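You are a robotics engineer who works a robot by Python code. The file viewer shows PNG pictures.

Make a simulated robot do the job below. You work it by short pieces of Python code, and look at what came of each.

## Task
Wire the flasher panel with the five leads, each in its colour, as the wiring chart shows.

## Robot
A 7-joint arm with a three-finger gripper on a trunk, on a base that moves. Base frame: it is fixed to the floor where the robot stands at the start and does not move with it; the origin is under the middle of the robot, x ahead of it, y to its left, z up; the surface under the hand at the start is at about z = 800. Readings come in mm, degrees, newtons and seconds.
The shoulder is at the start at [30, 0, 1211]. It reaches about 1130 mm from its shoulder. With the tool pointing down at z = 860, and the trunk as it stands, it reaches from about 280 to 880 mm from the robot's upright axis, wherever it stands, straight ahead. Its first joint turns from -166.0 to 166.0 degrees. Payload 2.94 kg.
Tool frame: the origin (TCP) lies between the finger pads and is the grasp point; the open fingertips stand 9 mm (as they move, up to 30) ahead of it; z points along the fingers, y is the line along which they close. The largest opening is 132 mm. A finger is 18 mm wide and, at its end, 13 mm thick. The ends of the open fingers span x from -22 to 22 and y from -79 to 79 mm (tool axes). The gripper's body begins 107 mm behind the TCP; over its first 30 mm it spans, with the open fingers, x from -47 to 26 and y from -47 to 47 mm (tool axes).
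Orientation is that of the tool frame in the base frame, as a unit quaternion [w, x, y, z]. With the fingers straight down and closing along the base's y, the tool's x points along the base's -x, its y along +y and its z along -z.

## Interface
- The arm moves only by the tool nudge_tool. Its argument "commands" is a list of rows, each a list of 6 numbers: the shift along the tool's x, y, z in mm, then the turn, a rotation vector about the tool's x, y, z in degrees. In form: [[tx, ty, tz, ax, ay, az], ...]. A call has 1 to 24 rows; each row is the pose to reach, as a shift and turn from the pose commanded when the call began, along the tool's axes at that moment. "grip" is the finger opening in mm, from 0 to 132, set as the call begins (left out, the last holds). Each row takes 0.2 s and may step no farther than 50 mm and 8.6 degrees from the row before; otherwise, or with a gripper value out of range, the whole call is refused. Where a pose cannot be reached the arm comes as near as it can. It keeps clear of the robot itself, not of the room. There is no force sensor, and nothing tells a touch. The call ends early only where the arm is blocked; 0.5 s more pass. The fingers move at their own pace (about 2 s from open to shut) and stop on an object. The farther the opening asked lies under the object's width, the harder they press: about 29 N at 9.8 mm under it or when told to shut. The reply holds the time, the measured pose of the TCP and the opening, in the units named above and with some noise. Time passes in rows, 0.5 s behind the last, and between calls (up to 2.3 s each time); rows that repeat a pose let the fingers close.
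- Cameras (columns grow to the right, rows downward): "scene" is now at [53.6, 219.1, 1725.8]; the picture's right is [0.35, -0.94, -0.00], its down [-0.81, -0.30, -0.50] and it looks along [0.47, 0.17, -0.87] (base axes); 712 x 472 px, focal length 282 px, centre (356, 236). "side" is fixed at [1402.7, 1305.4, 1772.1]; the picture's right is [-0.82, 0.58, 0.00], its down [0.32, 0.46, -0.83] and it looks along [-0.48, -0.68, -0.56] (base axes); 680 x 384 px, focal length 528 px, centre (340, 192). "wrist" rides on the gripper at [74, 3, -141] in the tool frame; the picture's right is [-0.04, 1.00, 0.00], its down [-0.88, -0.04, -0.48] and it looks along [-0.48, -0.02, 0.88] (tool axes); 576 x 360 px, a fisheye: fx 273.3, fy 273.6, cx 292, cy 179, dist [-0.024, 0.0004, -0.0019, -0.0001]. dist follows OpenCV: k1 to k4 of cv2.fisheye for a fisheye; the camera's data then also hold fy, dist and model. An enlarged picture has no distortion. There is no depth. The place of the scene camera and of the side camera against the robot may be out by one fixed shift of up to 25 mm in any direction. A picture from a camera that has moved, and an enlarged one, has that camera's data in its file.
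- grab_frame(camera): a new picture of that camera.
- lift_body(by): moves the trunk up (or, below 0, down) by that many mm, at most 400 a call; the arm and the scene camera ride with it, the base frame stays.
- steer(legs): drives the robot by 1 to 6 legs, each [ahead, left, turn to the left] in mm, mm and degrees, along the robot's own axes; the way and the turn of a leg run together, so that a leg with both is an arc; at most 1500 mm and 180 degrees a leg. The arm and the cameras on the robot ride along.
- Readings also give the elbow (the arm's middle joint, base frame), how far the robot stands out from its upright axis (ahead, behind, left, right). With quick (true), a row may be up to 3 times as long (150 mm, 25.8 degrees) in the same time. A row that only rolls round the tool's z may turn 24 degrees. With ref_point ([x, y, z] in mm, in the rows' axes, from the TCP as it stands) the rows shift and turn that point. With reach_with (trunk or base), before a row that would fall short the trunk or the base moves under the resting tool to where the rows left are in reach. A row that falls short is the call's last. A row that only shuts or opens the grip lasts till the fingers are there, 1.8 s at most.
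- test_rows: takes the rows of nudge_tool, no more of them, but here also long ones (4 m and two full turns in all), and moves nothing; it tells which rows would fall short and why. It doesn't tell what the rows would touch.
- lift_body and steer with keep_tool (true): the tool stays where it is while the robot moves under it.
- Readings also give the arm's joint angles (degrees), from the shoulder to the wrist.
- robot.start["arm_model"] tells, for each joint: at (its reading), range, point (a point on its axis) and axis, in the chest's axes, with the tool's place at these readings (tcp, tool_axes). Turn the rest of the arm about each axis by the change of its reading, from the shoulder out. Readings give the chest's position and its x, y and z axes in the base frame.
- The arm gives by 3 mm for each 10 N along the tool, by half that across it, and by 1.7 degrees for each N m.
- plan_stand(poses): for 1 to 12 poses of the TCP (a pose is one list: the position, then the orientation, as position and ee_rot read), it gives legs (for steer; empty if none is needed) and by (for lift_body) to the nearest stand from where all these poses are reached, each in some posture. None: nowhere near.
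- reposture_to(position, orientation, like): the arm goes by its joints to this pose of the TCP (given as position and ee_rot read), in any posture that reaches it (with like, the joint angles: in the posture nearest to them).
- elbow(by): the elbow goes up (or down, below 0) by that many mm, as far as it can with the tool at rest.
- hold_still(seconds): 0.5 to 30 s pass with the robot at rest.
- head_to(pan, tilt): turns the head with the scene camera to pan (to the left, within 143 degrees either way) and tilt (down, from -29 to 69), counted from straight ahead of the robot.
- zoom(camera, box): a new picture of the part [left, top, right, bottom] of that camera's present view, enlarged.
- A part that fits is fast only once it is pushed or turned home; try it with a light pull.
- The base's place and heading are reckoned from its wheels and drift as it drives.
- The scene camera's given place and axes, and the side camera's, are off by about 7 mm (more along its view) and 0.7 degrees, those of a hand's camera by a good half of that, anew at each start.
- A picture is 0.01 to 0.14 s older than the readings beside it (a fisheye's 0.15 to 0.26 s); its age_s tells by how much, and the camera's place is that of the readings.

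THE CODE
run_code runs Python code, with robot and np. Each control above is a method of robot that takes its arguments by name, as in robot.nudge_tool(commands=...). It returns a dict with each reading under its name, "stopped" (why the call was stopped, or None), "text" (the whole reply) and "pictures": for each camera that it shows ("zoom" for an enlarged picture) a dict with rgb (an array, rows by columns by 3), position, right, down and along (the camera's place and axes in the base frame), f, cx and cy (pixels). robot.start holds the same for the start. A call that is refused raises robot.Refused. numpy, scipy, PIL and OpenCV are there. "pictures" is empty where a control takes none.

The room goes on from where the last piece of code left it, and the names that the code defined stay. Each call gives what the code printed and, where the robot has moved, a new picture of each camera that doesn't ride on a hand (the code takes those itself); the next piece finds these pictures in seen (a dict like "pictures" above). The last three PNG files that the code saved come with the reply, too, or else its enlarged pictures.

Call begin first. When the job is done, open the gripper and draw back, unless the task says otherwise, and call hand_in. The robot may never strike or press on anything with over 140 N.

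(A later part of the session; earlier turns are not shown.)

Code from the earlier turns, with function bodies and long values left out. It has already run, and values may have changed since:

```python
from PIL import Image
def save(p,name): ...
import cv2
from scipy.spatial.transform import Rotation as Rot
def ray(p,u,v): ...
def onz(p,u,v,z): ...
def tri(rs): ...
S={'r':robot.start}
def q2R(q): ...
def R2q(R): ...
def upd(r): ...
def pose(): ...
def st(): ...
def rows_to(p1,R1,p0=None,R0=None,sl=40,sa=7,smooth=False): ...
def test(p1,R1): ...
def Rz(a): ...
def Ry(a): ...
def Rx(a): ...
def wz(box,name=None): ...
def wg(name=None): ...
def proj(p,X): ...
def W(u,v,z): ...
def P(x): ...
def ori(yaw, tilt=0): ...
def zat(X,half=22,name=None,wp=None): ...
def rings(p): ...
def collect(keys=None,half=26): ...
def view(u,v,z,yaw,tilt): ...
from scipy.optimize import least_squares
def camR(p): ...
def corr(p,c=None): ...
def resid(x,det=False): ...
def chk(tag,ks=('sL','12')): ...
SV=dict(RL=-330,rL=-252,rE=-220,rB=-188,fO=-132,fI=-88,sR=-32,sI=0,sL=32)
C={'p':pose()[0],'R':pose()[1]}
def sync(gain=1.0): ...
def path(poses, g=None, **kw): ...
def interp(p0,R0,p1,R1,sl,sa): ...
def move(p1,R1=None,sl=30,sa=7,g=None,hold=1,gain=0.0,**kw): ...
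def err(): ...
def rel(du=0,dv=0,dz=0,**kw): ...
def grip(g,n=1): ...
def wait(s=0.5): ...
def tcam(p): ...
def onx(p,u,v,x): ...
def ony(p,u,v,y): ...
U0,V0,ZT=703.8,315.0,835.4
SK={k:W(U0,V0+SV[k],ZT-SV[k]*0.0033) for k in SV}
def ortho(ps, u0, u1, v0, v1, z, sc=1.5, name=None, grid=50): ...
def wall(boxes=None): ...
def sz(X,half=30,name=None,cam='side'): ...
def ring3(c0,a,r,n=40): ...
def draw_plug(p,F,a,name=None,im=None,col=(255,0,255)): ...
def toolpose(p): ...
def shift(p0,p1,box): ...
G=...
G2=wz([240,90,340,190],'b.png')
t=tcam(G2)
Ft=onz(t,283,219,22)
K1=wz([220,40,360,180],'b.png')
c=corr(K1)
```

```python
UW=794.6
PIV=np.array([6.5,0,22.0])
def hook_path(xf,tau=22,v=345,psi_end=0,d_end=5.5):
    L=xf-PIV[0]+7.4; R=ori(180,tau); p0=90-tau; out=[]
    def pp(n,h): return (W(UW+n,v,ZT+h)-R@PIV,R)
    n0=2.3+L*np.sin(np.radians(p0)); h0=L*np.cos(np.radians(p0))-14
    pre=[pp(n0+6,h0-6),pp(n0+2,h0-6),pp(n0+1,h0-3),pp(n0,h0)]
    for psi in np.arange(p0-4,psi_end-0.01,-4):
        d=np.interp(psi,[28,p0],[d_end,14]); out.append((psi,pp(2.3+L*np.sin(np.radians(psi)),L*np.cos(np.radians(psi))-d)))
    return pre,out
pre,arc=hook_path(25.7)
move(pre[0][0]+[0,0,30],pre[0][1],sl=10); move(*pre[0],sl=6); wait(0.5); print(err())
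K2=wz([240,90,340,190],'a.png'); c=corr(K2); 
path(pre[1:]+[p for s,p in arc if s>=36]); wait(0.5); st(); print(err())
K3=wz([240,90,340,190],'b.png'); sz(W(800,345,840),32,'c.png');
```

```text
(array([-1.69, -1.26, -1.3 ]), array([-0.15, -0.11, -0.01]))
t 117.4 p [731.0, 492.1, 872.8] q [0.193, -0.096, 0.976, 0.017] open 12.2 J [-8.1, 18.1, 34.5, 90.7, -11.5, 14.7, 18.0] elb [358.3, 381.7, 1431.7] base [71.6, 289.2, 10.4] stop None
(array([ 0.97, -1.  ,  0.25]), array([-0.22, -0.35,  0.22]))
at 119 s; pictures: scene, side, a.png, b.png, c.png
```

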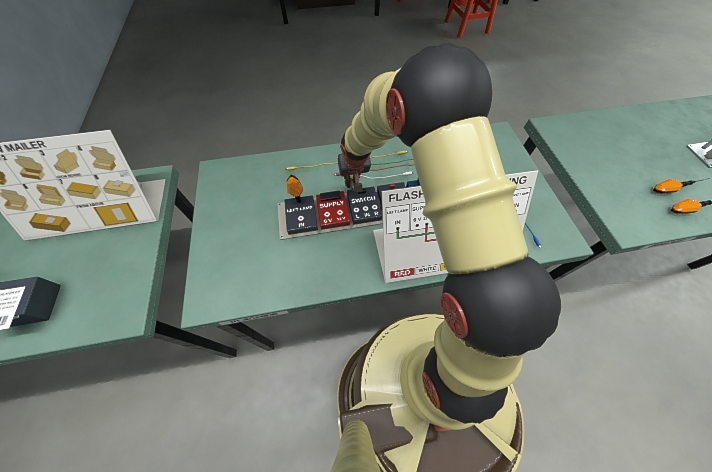

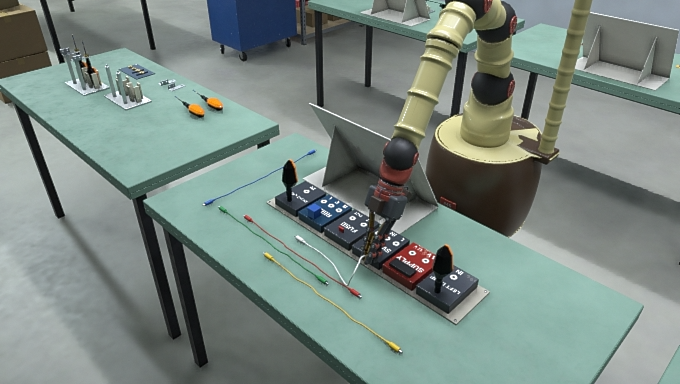

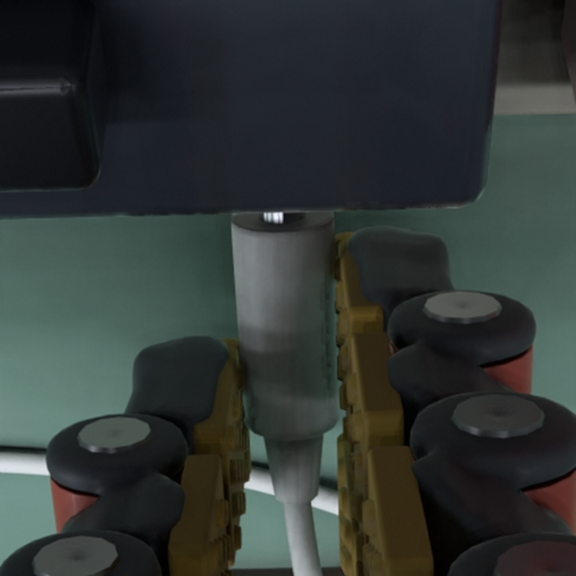

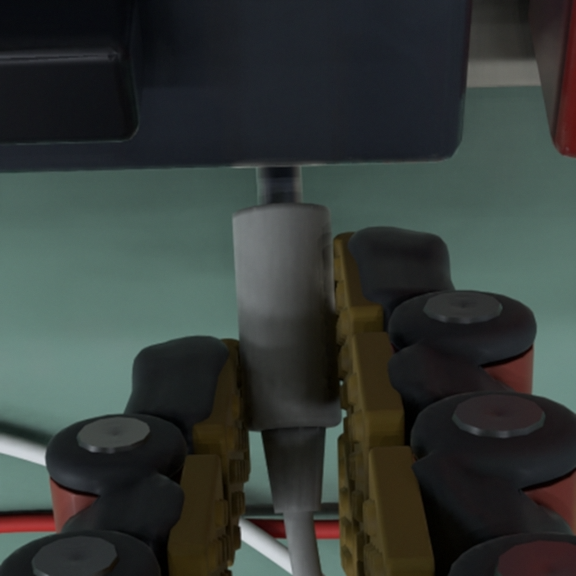

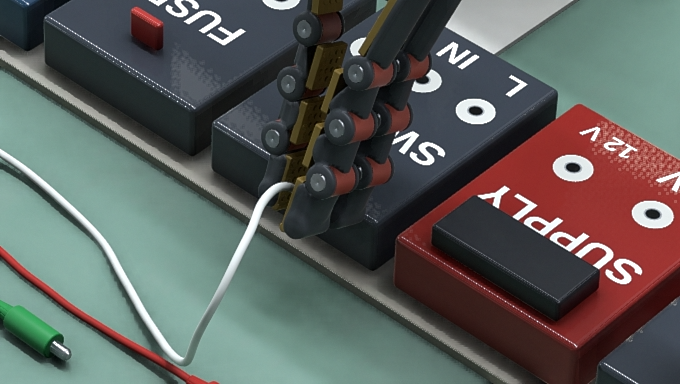

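```python
path([p for s,p in arc if s<36]); wait(0.5); st(); print(err())
K4=wz([240,90,340,190],'a.png')
rel(du=3,dz=1,sl=3); rel(du=8,dz=25,sl=8); wait(0.3)
K5=wz([240,90,340,190])
grip(1); wait(0.6); st()
K6=wz([240,90,340,190],'b.png'); print(shift(K5,K6,(235,220,335,400))); sz(pose()[0]-[0,0,25],32,'c.png');
```

```text
t 124.2 p [714.4, 488.9, 878.5] q [0.193, -0.096, 0.976, 0.017] open 12.2 J [-8.4, 15.5, 35.2, 93.0, -12.5, 14.2, 19.2] elb [347.6, 379.2, 1437.8] base [71.6, 289.2, 10.4] stop None
(array([-0.3 , -0.98, -0.83]), array([-0.22, -0.35,  0.22]))
Traceback (most recent call last):
  File "code23", line 4, in <module>
    rel(du=3,dz=1,sl=3); rel(du=8,dz=25,sl=8); wait(0.3)
                                               ~~~~^^^^^
  File "code12", line 37, in wait
    def wait(s=0.5): return upd(robot.hold_still(seconds=s))
                                ~~~~~~~~~~~~~~~~^^^^^^^^^^^
Refused: 0.3 is not a number from 0.5 to 30
at 128 s; pictures: scene, side, a.png
```

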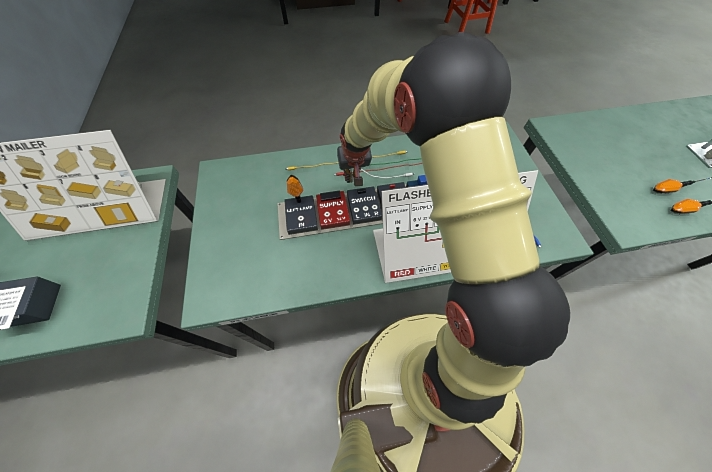

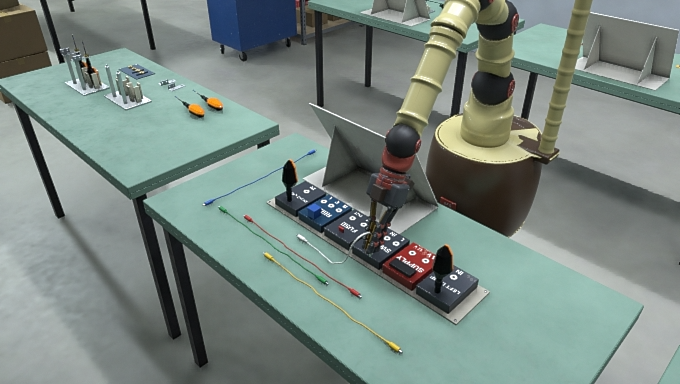

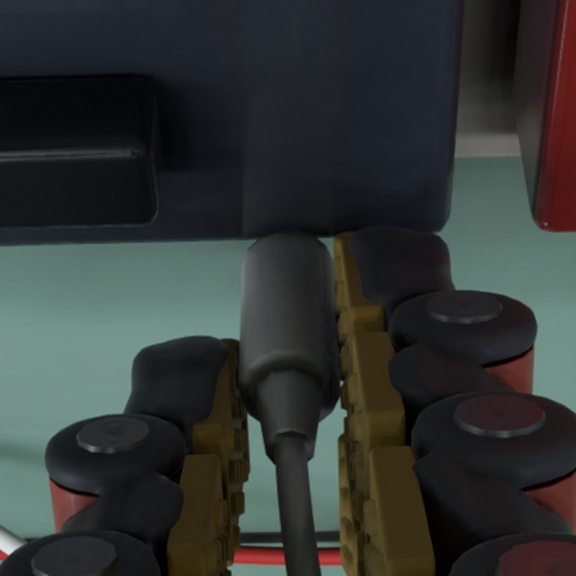

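```python
K5=wz([240,90,340,190],'a.png')
grip(1); wait(0.6); st()
K6=wz([240,90,340,190],'b.png'); print(shift(K5,K6,(235,220,335,400))); sz(pose()[0]-[0,0,25],32,'c.png');
```

```text
t 130.3 p [725.8, 491.3, 903.6] q [0.19, -0.095, 0.977, 0.016] open 11.4 J [-8.2, 15.4, 32.9, 91.9, -9.7, 18.0, 16.1] elb [340.8, 375.6, 1448.1] base [71.6, 289.2, 10.4] stop None
(np.float32(-0.39497375), np.float32(-0.049072266), 0.9962879419326782)
at 130 s; pictures: scene, side, a.png, b.png, c.png
```

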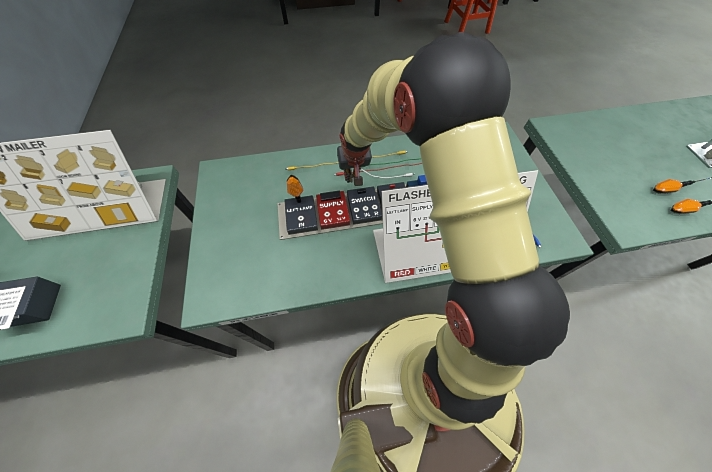

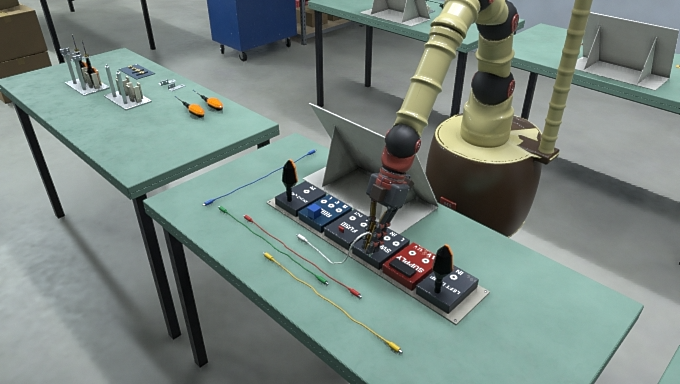

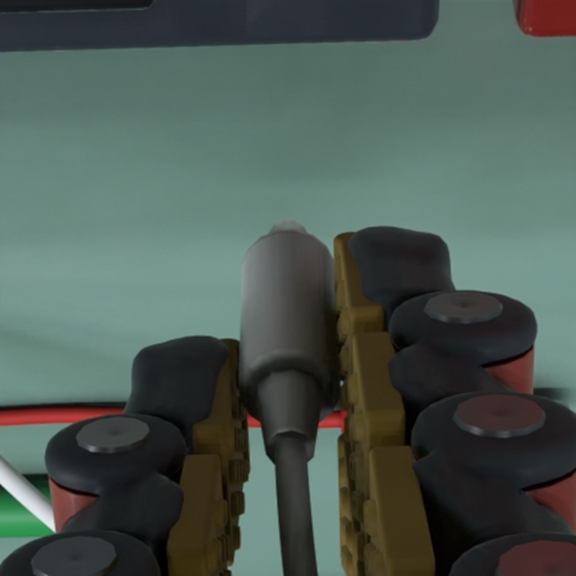

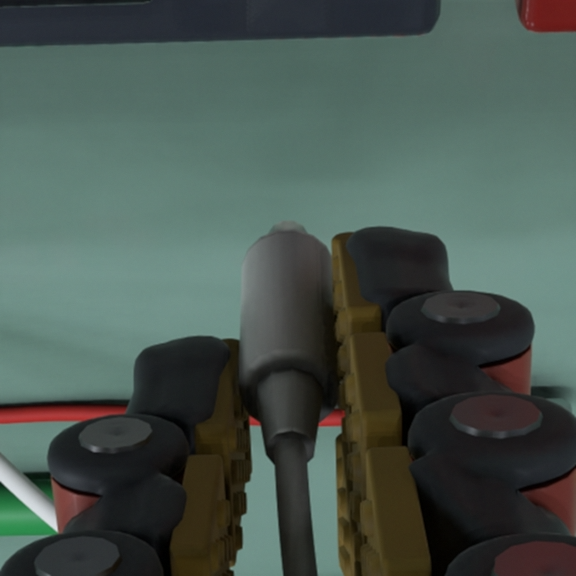

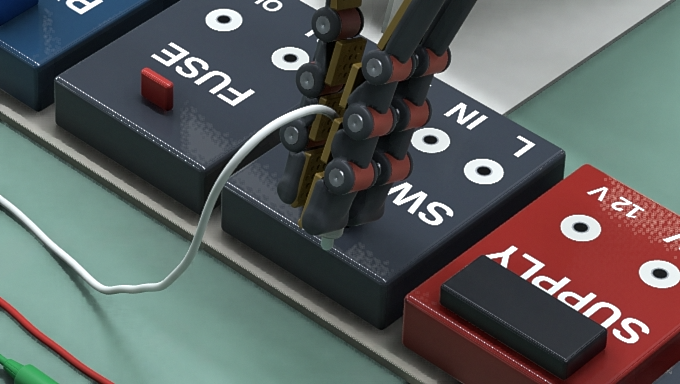

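```python
PL=dict(rb=5.9,Lb=25.0,rp=2.4,Lp=9.7,Lr=10.5,ch=0.5)
def bigsave(im,box,name,sc=3):
    Image.fromarray(im[box[1]:box[3],box[0]:box[2]]).resize(((box[2]-box[0])*sc,(box[3]-box[1])*sc),Image.BICUBIC).save(name)
def bright(p,g=0.6): return (255*(np.asarray(p['rgb'])/255.)**g).astype(np.uint8)
def avec(b,yaw=0): return np.array([np.cos(np.radians(b)),np.radians(yaw),np.sin(np.radians(b))])
t=tcam(K6)
ims=[]
for b in (62,68,74):
    a=avec(b); F=PIV+[0,0.2,0]+a*19.2
    ims.append(draw_plug(t,F,a,im=bright(K6))[200:480,220:360])
ims.append(bright(K6)[200:480,220:360])
Image.fromarray(np.concatenate(ims,1)).resize((1120,560),Image.BICUBIC).save('a.png')
t=tcam(G2); im=draw_plug(t,np.array([25.6,0.1,22]),avec(0),im=bright(G2)); Image.fromarray(np.concatenate([im[110:520,200:380],bright(G2)[110:520,200:380]],1)).resize((720,820),Image.BICUBIC).save('b.png')
```

```text
at 130 s; pictures: a.png, b.png
```

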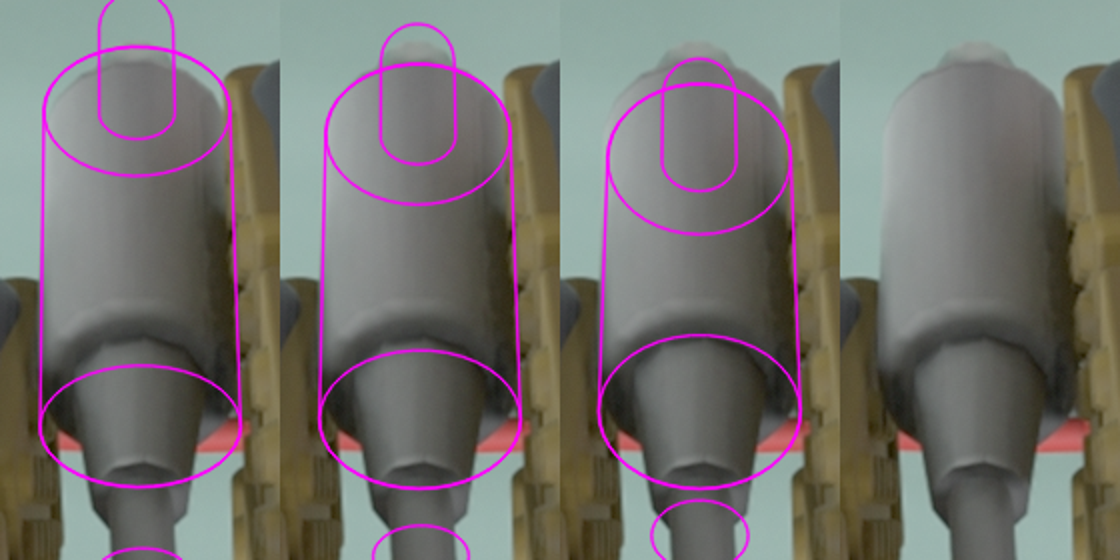

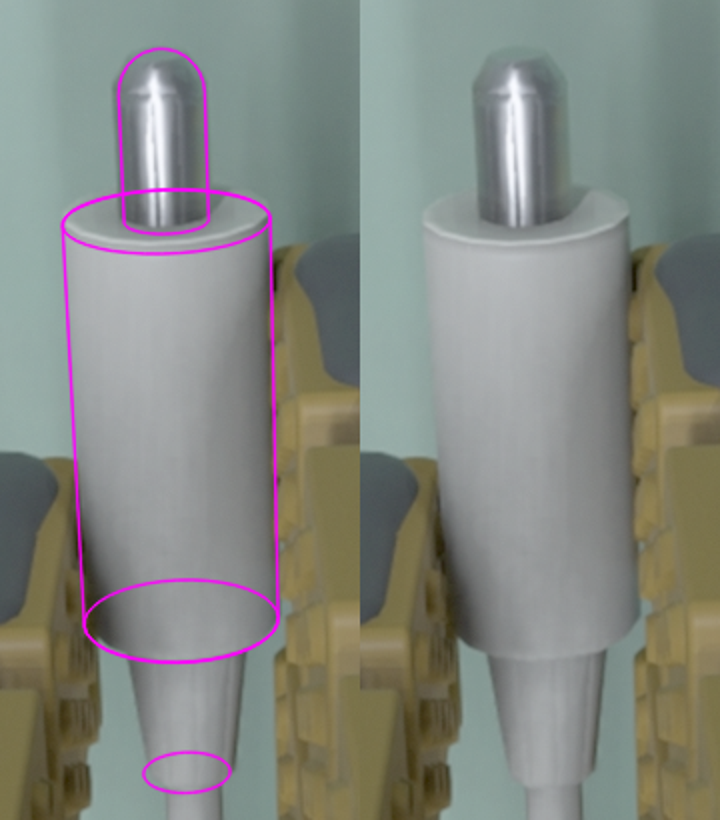

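```python
t=tcam(G); zc=23.0
print('tip',onz(t,283,141,zc+0.8),'front top rim',onz(t,284,235,zc-5.5),'front low rim',onz(t,283,209,zc+5.3),'rear top rim',onz(t,292,443,zc-5.9),'relief end',onz(t,294,507,zc-2.8))
print([onz(t,*uv,zc) for uv in [(233,228),(335,224),(244,428),(339,425),(260,180),(306,180),(264,445),(322,445),(272,500),(316,500)]])
bigsave(bright(G),(200,120,380,530),'a.png',2)
```

```text
tip [34.12  0.42 23.8 ] front top rim [25.3   0.29 17.5 ] front low rim [24.93  0.03 28.3 ] rear top rim [-0.19  0.34 17.1 ] relief end [-10.53   0.22  20.2 ]
[array([24.5 , -5.65, 23.  ]), array([24.63,  6.04, 23.  ]), array([-0.84, -5.62, 23.  ]), array([-0.78,  6.04, 23.  ]), array([29.99, -2.31, 23.  ]), array([29.84,  2.87, 23.  ]), array([-3.23, -3.26, 23.  ]), array([-3.45,  3.9 , 23.  ]), array([-10.96,  -2.58,  23.  ]), array([-11.12,   2.96,  23.  ])]
at 130 s; pictures: a.png
```

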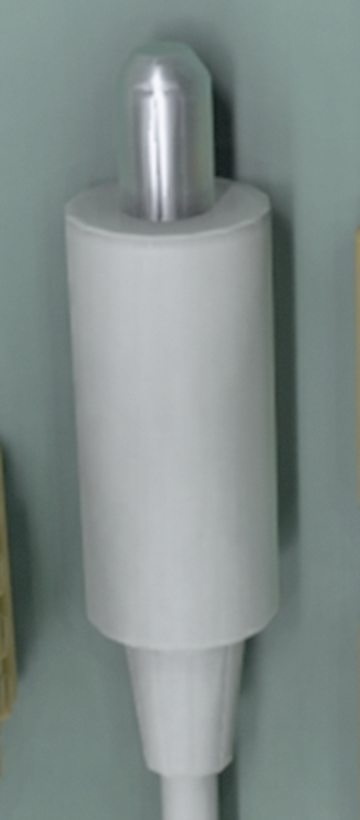

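```python
PROF=dict(pin=[(9,1.1),(8.3,2.0),(7,2.6),(0,2.6)],body=[(0,5.4),(-0.5,5.85),(-25.3,5.85),(-26,5.2)],rel=[(-26,3.8),(-35.8,2.75)])
def draw_plug(p,F,a,name=None,im=None,col=(255,0,255)):
    im=np.asarray(p['rgb']).astype(np.uint8).copy() if im is None else im
    def pl(X,closed=True): cv2.polylines(im,[np.round(X*16).astype(np.int32)],closed,col,1,cv2.LINE_AA,4)
    for k,pr in PROF.items():
        pts=np.concatenate([proj(p,ring3(F+a*s,a,r)) for s,r in pr]); pl(cv2.convexHull(pts.astype(np.float32))[:,0])
    pl(proj(p,ring3(F-a*35.8,a,2.75)))
    if name: Image.fromarray(im).save(name)
    return im
def feats(t,F,a):
    top=lambda prs:min(proj(t,ring3(F+a*s,a,r,120))[:,1].min() for s,r in prs)
    return np.array([top(PROF['pin'][:3]),top(PROF['body'][:2]),top([(-26,3.8)]),top([(-35.8,2.75)])])
def fit_hand(p,rows,cols=None,zp=22.0,xf=25.7,w=(0.5,1,1,1)):
    t=tcam(p)
    def mk(x): a=avec(x[2],x[4]); a/=np.linalg.norm(a); return np.array([x[0],x[3],x[1]]),a
    def f(x):
        F,a=mk(x); e=list((feats(t,F,a)-rows)*w); pv=F-a*(xf-6.5)
        e+=[(pv[2]-zp)/1.0,x[3]/2,x[4]/3]
        if cols is not None: e+=list(proj(t,[F-a*1,F-a*25])[:,0]-cols)
        return np.array(e)
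    s=least_squares(f,[13,40,70,0,0],diff_step=None,x_scale=[1,1,3,1,2]); F,a=mk(s.x); print('fit',s.x,'res',s.fun,'pivot',F-a*(xf-6.5))
    return F,a
Fh,ah=fit_hand(K6,np.array([220.5,230,369.5,431]),cols=np.array([287,289.5]))
im=draw_plug(tcam(K6),Fh,ah,im=bright(K6)); bigsave(im,(220,200,360,480),'a.png',2)
def plug_ori(yaw,a=None):
    # tool orientation with the held plug's axis straight down and the camera side toward yaw
    a=ah if a is None else a
    b=np.degrees(np.arctan2(a[2],a[0])); R=ori(yaw,90-b); w=R@a; ax=np.cross(w,[0,0,-1.]); 
    return Rot.from_rotvec(ax).as_matrix()@R
def tip_at(X,R): return np.array(X)-R@(Fh+9*ah)
move(tip_at(W(830,300,930),plug_ori(180)),plug_ori(180),sl=15)
move(tip_at(W(810,260,930),plug_ori(260)),plug_ori(260),sl=15,sa=6)
move(tip_at(W(760,210,925),plug_ori(335)),plug_ori(335),sl=15,sa=6); st()
R=plug_ori(335); move(tip_at(SK['fO']+[0,0,25],R),R,sl=10); wait(); st(); print(err())
J1=wz([240,90,340,190],'b.png'); J2=sz(SK['fO']+[0,0,15],32,'c.png')
```

```text
fit [13.44 40.51 75.31 -0.02 -0.72] res [-0.73  0.66 -0.71  0.4  -0.06 -0.01 -0.24  0.03 -0.02] pivot [ 8.58  0.22 21.94]
t 139.1 p [703.5, 352.7, 975.0] q [-0.008, 0.984, -0.123, -0.127] open 11.4 J [6.7, 25.9, 23.7, 73.2, 3.8, 71.1, -163.8] elb [394.5, 312.8, 1426.9] base [71.6, 289.2, 10.4] stop None
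t 142.4 p [654.3, 314.2, 910.6] q [-0.008, 0.984, -0.123, -0.127] open 11.4 J [9.9, 22.0, 29.6, 81.5, 3.3, 60.9, -167.2] elb [387.0, 296.7, 1426.4] base [71.6, 289.2, 10.4] stop None
(array([ 0.59, -0.67, -1.83]), array([-0.19, -0.01, -0.1 ]))
at 142 s; pictures: scene, side, a.png, b.png, c.png
```

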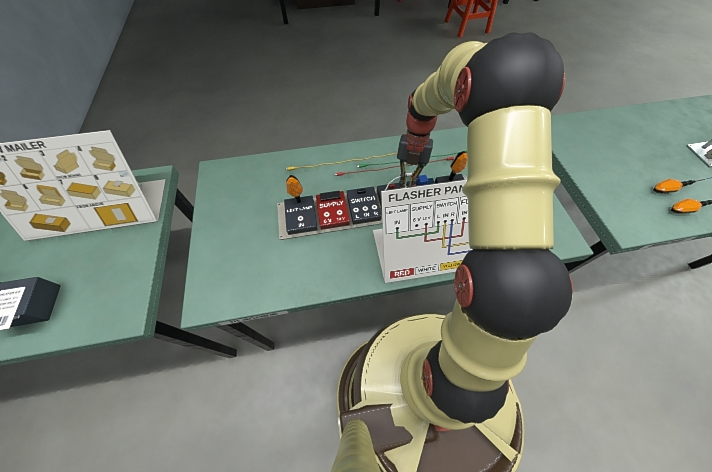

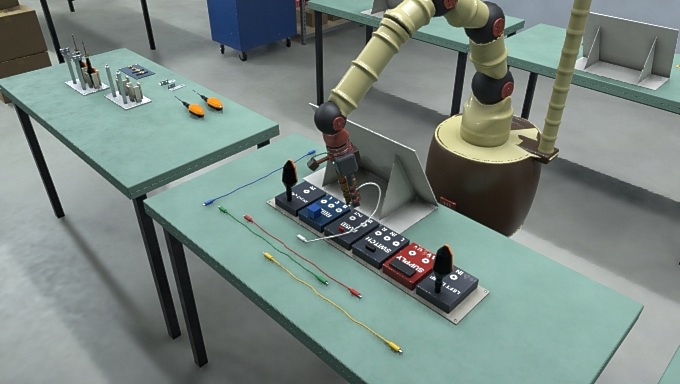

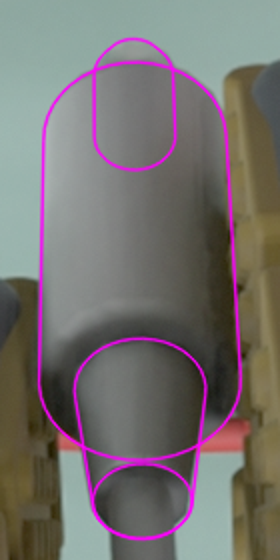

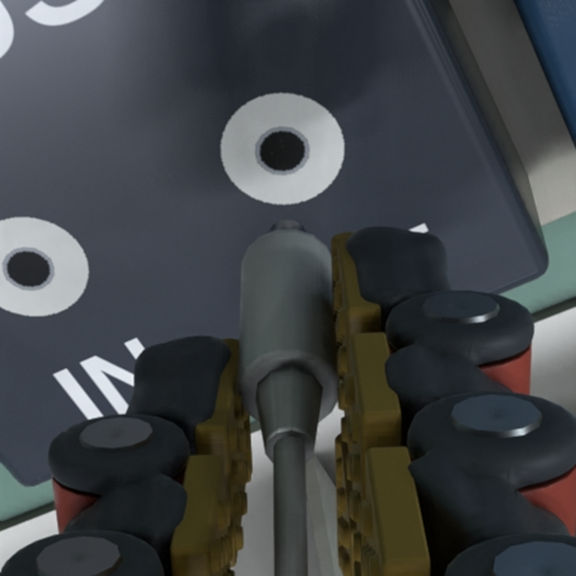

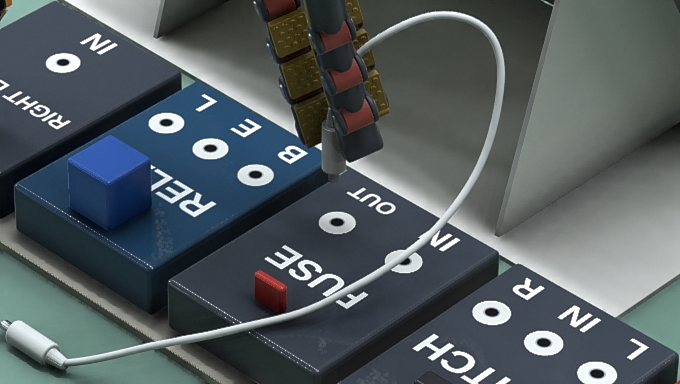

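```python
def ring_fit(t,up,guess,D=None):
    # sub-pixel edge fit of a socket's white ring; t: camera (any frame), up: plane normal, guess: 3D centre
    g=cv2.GaussianBlur(np.asarray(t['rgb']).astype(np.float32).min(2),(0,0),0.8)
    from scipy.ndimage import map_coordinates
    X=np.array(guess,float); Dm=D or 18.0
    for it,rng in enumerate((14,6,3)):
        c0=proj(t,X); pts=proj(t,ring3(X,up,Dm/2,91))[:-1]; E=[]
        for q in pts:
            n=(q-c0)/np.linalg.norm(q-c0); s=np.arange(-rng,rng+.01,0.25); xy=q+s[:,None]*n
            if xy.min()<1 or xy[:,0].max()>g.shape[1]-2 or xy[:,1].max()>g.shape[0]-2: continue
            v=map_coordinates(g,[xy[:,1],xy[:,0]],order=1); dv=-(v[4:]-v[:-4]); i=dv.argmax()
            if dv[i]>6 and 0<i<len(dv)-1:
                w=np.clip(dv[max(0,i-5):i+6]-dv[i]*0.5,0,None); E.append(q+n*(s[2:-2][max(0,i-5):i+6]@w/w.sum()))
        E=np.array(E); rs=[ray(t,*e) for e in E]; o=rs[0][0]; ds=np.array([r[1] for r in rs])
        def f(x):
            c=x[:3]; Y=o+ds*(((c-o)@up)/(ds@up))[:,None]
            e=np.linalg.norm(Y-c,axis=1)-(D/2 if D else x[3]/2)
            return np.r_[e,((c-guess)@up)*(0.01 if D else 10),0 if not D else x[3]-D]
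        s=least_squares(f,np.r_[X,Dm],loss='cauchy',f_scale=0.08); X=s.x[:3]; Dm=s.x[3]
    return X,Dm,int((np.abs(s.fun[:-2])<0.15).sum())
def near_ring(p,X):
    uv=proj(p,X); rs=rings(p)
    if not rs: return None
    r=min(rs,key=lambda r:np.hypot(r[0]-uv[0],r[1]-uv[1])); return np.array(r[:2])
c=corr(J1); up=np.array([0,0,1.])
Xa,Da,n=ring_fit(c,up,onz(c,283,149,SK['fO'][2])); print(P(Xa),Da,n)
Xb,Db,n=ring_fit(c,up,onz(c,28,267,SK['fO'][2])); print(P(Xb),Db,n,np.linalg.norm(Xa-Xb), 'D=',Da*44/np.linalg.norm(Xa-Xb))
DR=Da*44/np.linalg.norm(Xa-Xb)
Xa,_,n=ring_fit(c,up,Xa,DR)
pt,Rt=toolpose(J1); tip=pt+Rt@(Fh+9*ah); print('tip-socket',P(tip-Xa),'axis',P(Rt@ah))
def side_overlay(Js,k,dF,a,name):
    uv=proj(Js,SK[k]); 
    q=dict(Js); return q
uv=near_ring(J2,SK['fO']+[0,0,0]); print(uv,proj(J2,SK['fO']),[np.round(r[:2]) for r in rings(J2)])
```

```text
[704.7  182.75 835.84] 18.023533350059644 90
[704.75 226.54 835.84] 18.123087336314896 58 43.78501828811725 D= 18.112027775898977
tip-socket [ 1.82 -1.24 24.63] axis [ 0. -0. -1.]
[336.89 222.27] [340.22 217.87] [array([543., 343.]), array([491., 312.]), array([337., 222.]), array([255., 175.]), array([210., 148.]), array([166., 123.]), array([63., 63.])]
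at 142 s; pictures: none, as the robot has not moved
```

```python
DR=18.1
WB=[240,90,340,190]
def measure(k,prev=None):
    J=wz(WB); c=corr(J); uv=near_ring(c,SK[k])
    g=SK[k]
    if uv is not None and np.linalg.norm(onz(c,*uv,SK[k][2])-SK[k])<5: g=onz(c,*uv,SK[k][2])
    X,_,n=ring_fit(c,up,g,DR); pt,Rt=toolpose(J); d=pt+Rt@(Fh+9*ah)-X
    return J,d,n,Rt@ah,X
def side_check(k,d,a,name,half=32,crop=70):
    Js=sz(SK[k]+[0,0,10],half); offs=[]
    for kk in SK:
        uv=proj(Js,SK[kk])
        if abs(SV[kk]-SV[k])<=100 and 20<uv[0]<660 and 20<uv[1]<364:
            r=near_ring(Js,SK[kk])
            if r is not None and np.linalg.norm(r-uv)<15: offs.append(r-uv)
    o=np.median(offs,0) if offs else np.array([-3.3,4.4]); q=dict(Js); q['cx']+=o[0]; q['cy']+=o[1]
    uv=proj(q,SK[k]+[0,0,12]).astype(int); box=(max(0,uv[0]-crop),max(0,uv[1]-crop),uv[0]+crop,uv[1]+crop); sc=4
    raw=np.asarray(Image.fromarray(bright(Js,0.7)[box[1]:box[3],box[0]:box[2]]).resize(((box[2]-box[0])*sc,(box[3]-box[1])*sc),Image.BICUBIC))
    q['f']*=sc; q['cx']=(q['cx']-box[0]+0.5)*sc-0.5; q['cy']=(q['cy']-box[1]+0.5)*sc-0.5; q['rgb']=raw
    im=draw_plug(q,SK[k]+d-9*a,a); Image.fromarray(np.concatenate([raw[:,120:-120],im[:,120:-120]],1)).save(name); return q
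J,d,n,a,X=measure('fO'); print(P(d),n)
move(C['p']-d+[0,0,12],sl=5); wait()
J,d,n,a,X=measure('fO'); print(P(d),n,P(X))
move(C['p']-d+[0,0,5],sl=3); wait()
J,d,n,a,X=measure('fO'); print(P(d),n,P(X)); save(J,'a.png'); side_check('fO',d,a,'b.png');
```

```text
[ 1.76 -1.21 24.5 ] 90
[-0.39  0.46 11.95] 82 [703.43 182.54 835.08]
[-0.2  -0.71  5.53] 67 [703.54 182.85 834.95]
at 146 s; pictures: scene, side, a.png, b.png
```

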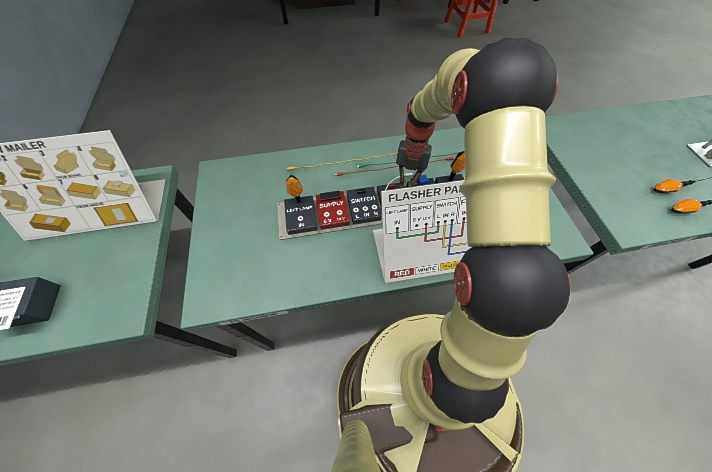

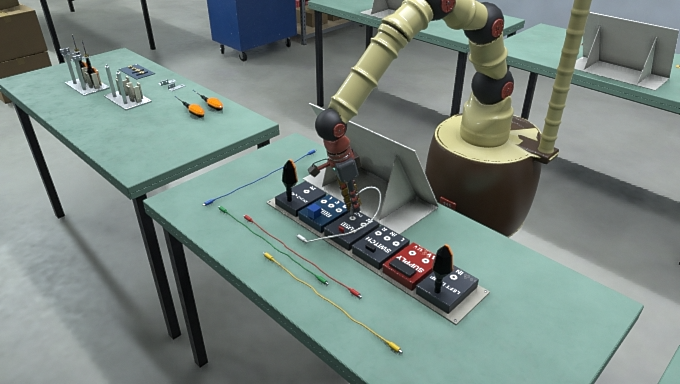

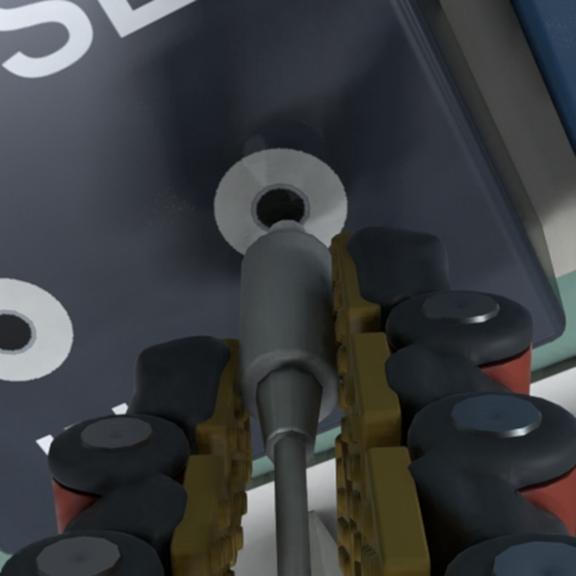

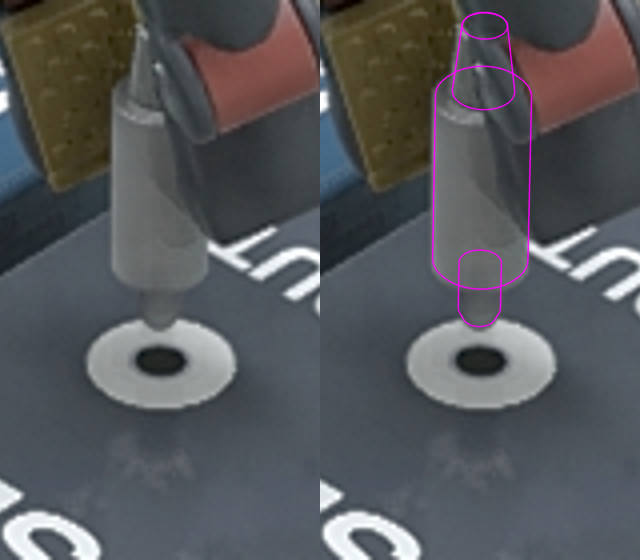

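```python
Jref=J
move(C['p']-d+[0,0,2],sl=2); wait()
J,d,n,a,X=measure('fO'); print(P(d),n,err())
zc0=C['p'][2]-d[2]
move(C['p']-np.r_[d[:2]*0.7,0]+[0,0,-3.5],sl=2); wait()
for i in range(4):
    J,d,n,a,X=measure('fO'); print('cmd',round(C['p'][2]-zc0,1),P(d),n,err(),np.round(shift(Jref,J,(250,300,330,445)),2),S['r']['opening'])
    if i<3: rel(dz=-2.5,sl=1.5); wait()
save(J,'a.png'); side_check('fO',d,a,'b.png');
```

```text
[0.15 1.22 2.2 ] 58 (array([ 0.8 ,  1.83, -0.65]), array([-0.19, -0.01, -0.1 ]))
cmd -1.3 [-0.06  0.16 -0.61] 58 (array([0.85, 0.25, 0.85]), array([-0.1 , -0.16, -0.01])) [-0.24  1.6   0.91] 11.4
cmd -3.8 [ 0.06  0.12 -2.36] 56 (array([ 0.3 , -0.46,  0.65]), array([-0.05,  0.06, -0.12])) [-0.26  2.12  0.85] 11.4
cmd -6.3 [ 0.1   0.1  -3.59] 53 (array([0.33, 0.76, 2.55]), array([-0.05,  0.06, -0.12])) [-0.38  2.31  0.74] 11.4
cmd -8.8 [ 0.08  0.14 -4.81] 52 (array([ 0.12, -0.32,  2.55]), array([-0.17,  0.1 , -0.22])) [-0.65  1.7   0.71] 11.4
at 152 s; pictures: scene, side, a.png, b.png
```

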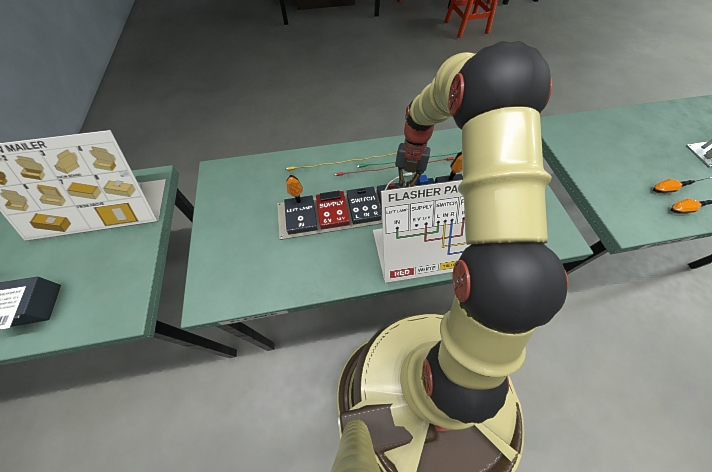

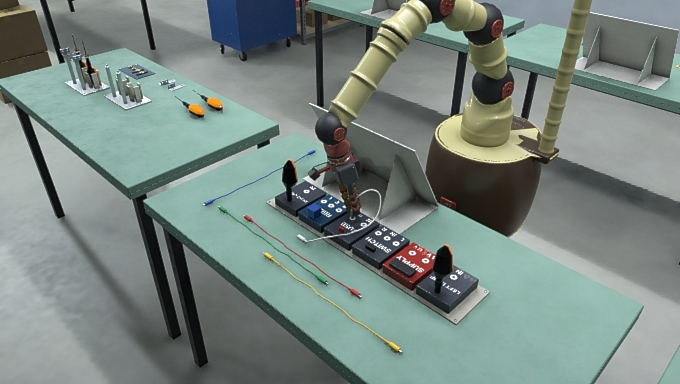

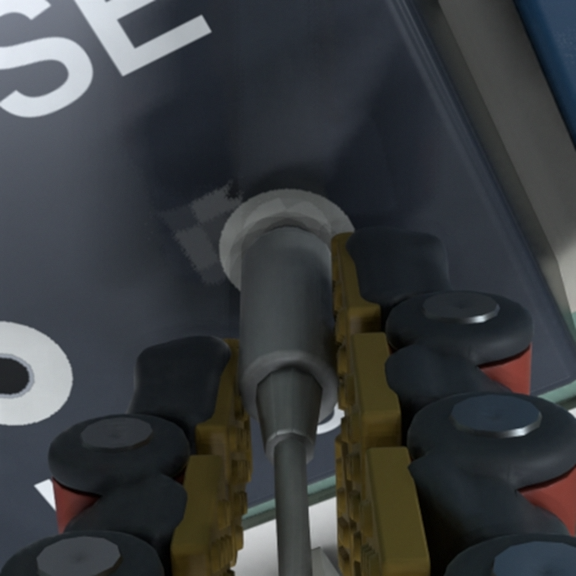

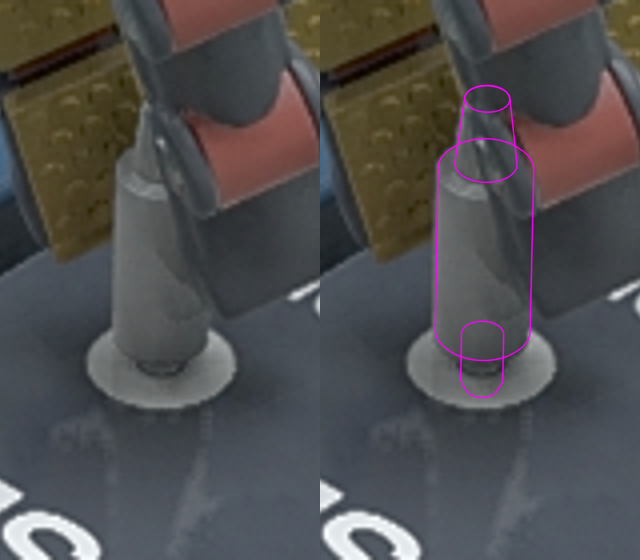

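```python
for i in range(5):
    rel(dz=-2,sl=1.0); wait()
    J,d,n,a,X=measure('fO'); print('cmd',round(C['p'][2]-zc0,1),P(d),n,err(),np.round(shift(Jref,J,(250,300,330,445)),2),S['r']['opening'])
    if d[2]<-8.6 or d[2]-(C['p'][2]-zc0)>8.5: break
save(J,'a.png'); side_check('fO',d,a,'b.png');
```

```text
cmd -10.8 [ 0.12  0.07 -7.21] 49 (array([-0.96,  0.4 ,  2.65]), array([-0.03,  0.06, -0.01])) [-0.47  1.55  0.92] 11.4
pose err [ 1.4  -0.06  3.55] [-0.03  0.06 -0.01]
cmd -12.8 [ 0.11  0.05 -8.88] 47 (array([ 1.4 , -0.06,  3.55]), array([-0.03,  0.06, -0.01])) [-0.25  1.74  0.87] 11.4
at 154 s; pictures: scene, side, a.png, b.png
```

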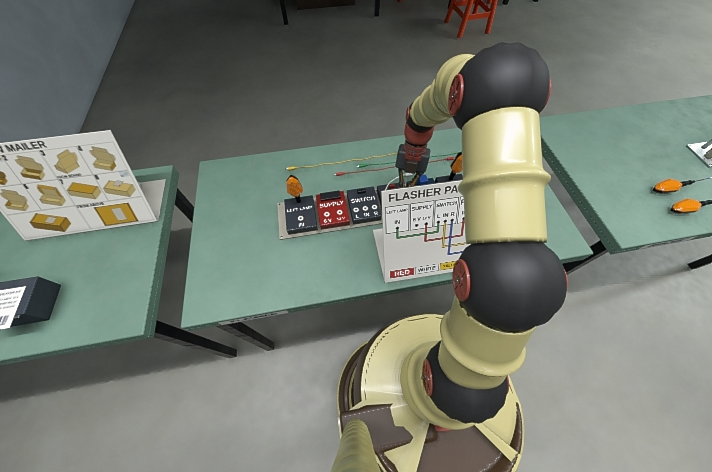

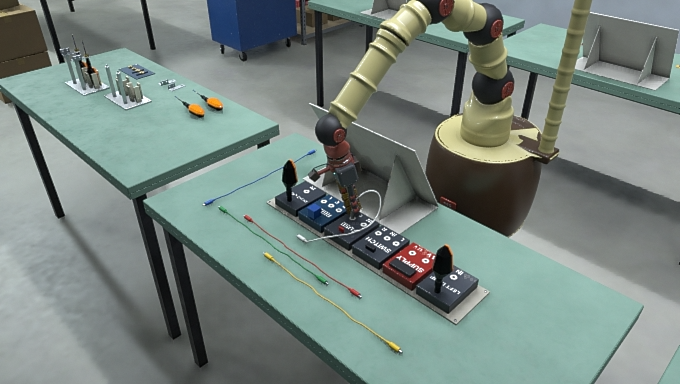

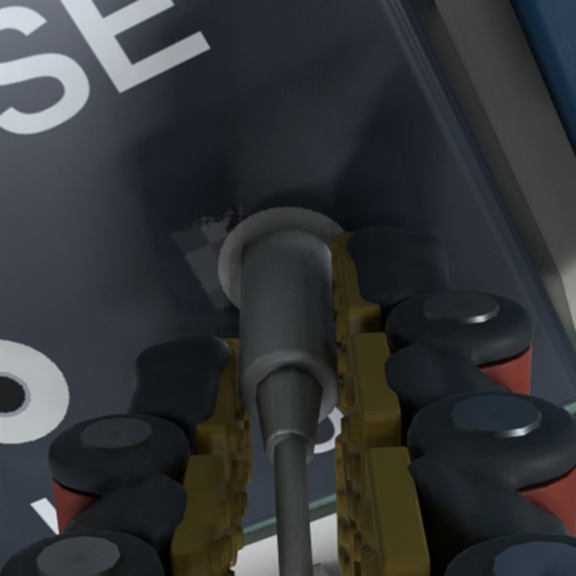

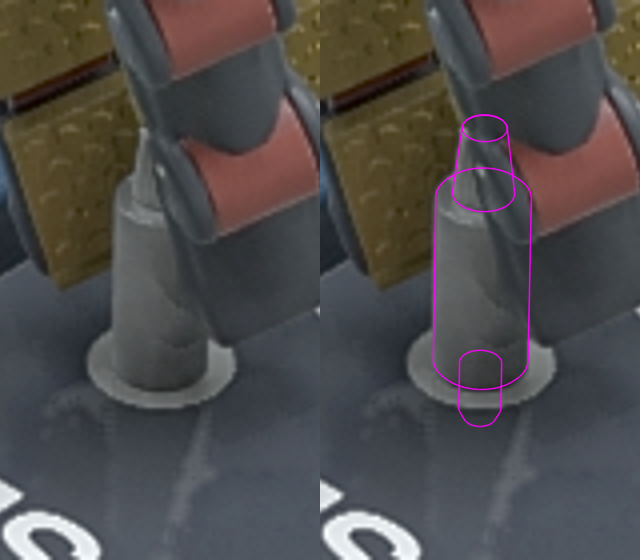

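```python
def rep(k):
    J,d,n,a,X=measure(k); print('cmd',round(C['p'][2]-zc0,1),P(d),n,err()[0],np.round(shift(Jref,J,(250,300,330,445)),2),S['r']['opening']); return J,d,n,a,X
rel(dz=-2,sl=1.0); wait(); J,d,n,a,X=rep('fO')
rel(dz=5,sl=1.5); wait(); J,d,n,a,X=rep('fO')
rel(dz=1.2,sl=1.0); wait(); J,d,n,a,X=rep('fO')
rel(dz=1.0,sl=1.0); wait(); J,d,n,a,X=rep('fO')
side_check('fO',d,a,'b.png');
```

```text
pose err [ 1.4  -0.06  5.45] [-0.14  0.09  0.01]
cmd -14.8 [ 0.14  0.02 -8.86] 47 [ 1.49 -0.08  5.45] [-0.13  1.79  0.87] 11.4
cmd -9.8 [ 0.12  0.01 -8.9 ] 47 [ 1.38 -0.16  0.55] [-0.16  1.75  0.87] 11.4
cmd -8.6 [ 0.1   0.01 -8.91] 47 [ 1.38 -0.16 -0.65] [-0.16  1.73  0.87] 11.4
cmd -7.6 [ 0.11 -0.   -8.88] 47 [ 1.28 -0.14 -1.65] [-0.15  1.73  0.87] 11.4
at 159 s; pictures: scene, side, b.png
```

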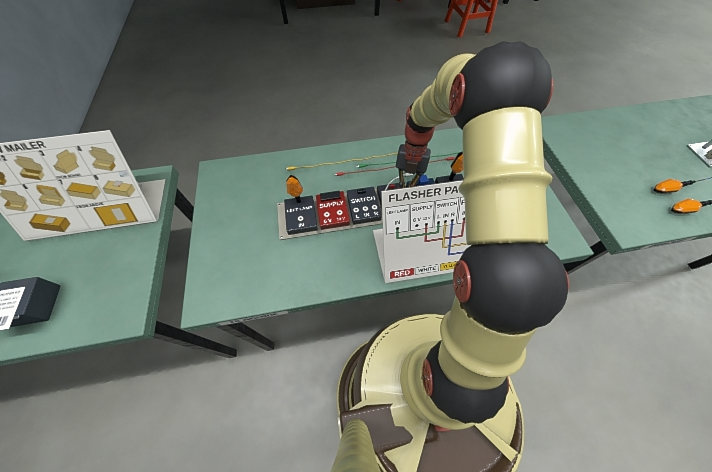

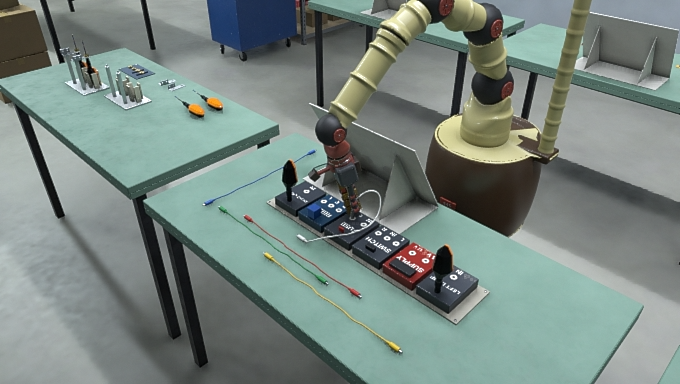

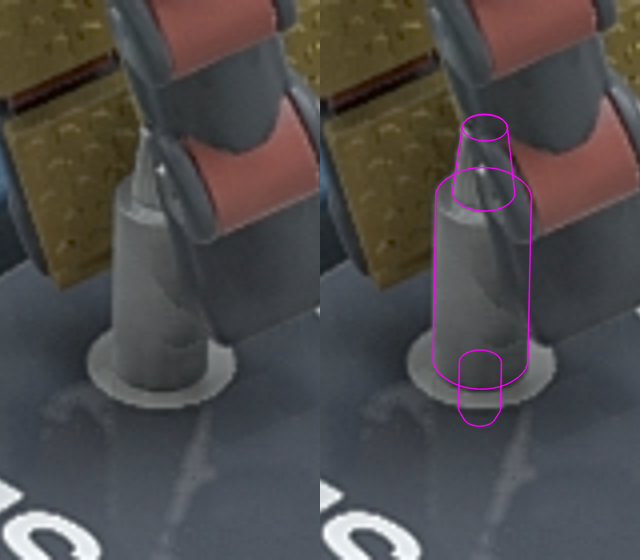

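```python
def release(g=20,back=90):
    grip(g); wait()
    move(C['p']+C['R']@np.array([4,0,-30.]),sl=8); move(C['p']+C['R']@np.array([10,0,-(back-30.)]),sl=15)
rel(dz=-1.8,sl=1); release()
def survey(name='a.png',u=850,v=230,z=1110,g=132,u0=560):
    move(W(P(C['p'])[0],P(C['p'])[1],max(C['p'][2],1050)),sl=20)
    y=np.degrees(np.arctan2(*P(C['R'][:,0])[1::-1]))%360
    if abs(y-180)>100: move(W((P(C['p'])[0]+u)/2,(P(C['p'])[1]+v)/2,1080),ori((y+180)/2,0))
    move(W(u,v,z),ori(180,-14),g=g); wait(1); ps=wall(); ortho(ps,u0,1080,-280,680,806,1.25,name); return ps
ps=survey(); st(); sz(W(760,200,830),60,'b.png');
```

```text
pose err [ 3.02  1.15 -2.7 ] [-0.12 -0.15 -0.12]
t 172.6 p [790.6, 389.2, 1109.7] q [-0.122, -0.095, 0.988, -0.013] open 132.0 J [2.5, 39.2, 9.8, 50.5, -0.8, 94.1, -3.0] elb [433.7, 341.5, 1399.1] base [71.6, 289.2, 10.4] stop None
at 173 s; pictures: scene, side, a.png, b.png
```

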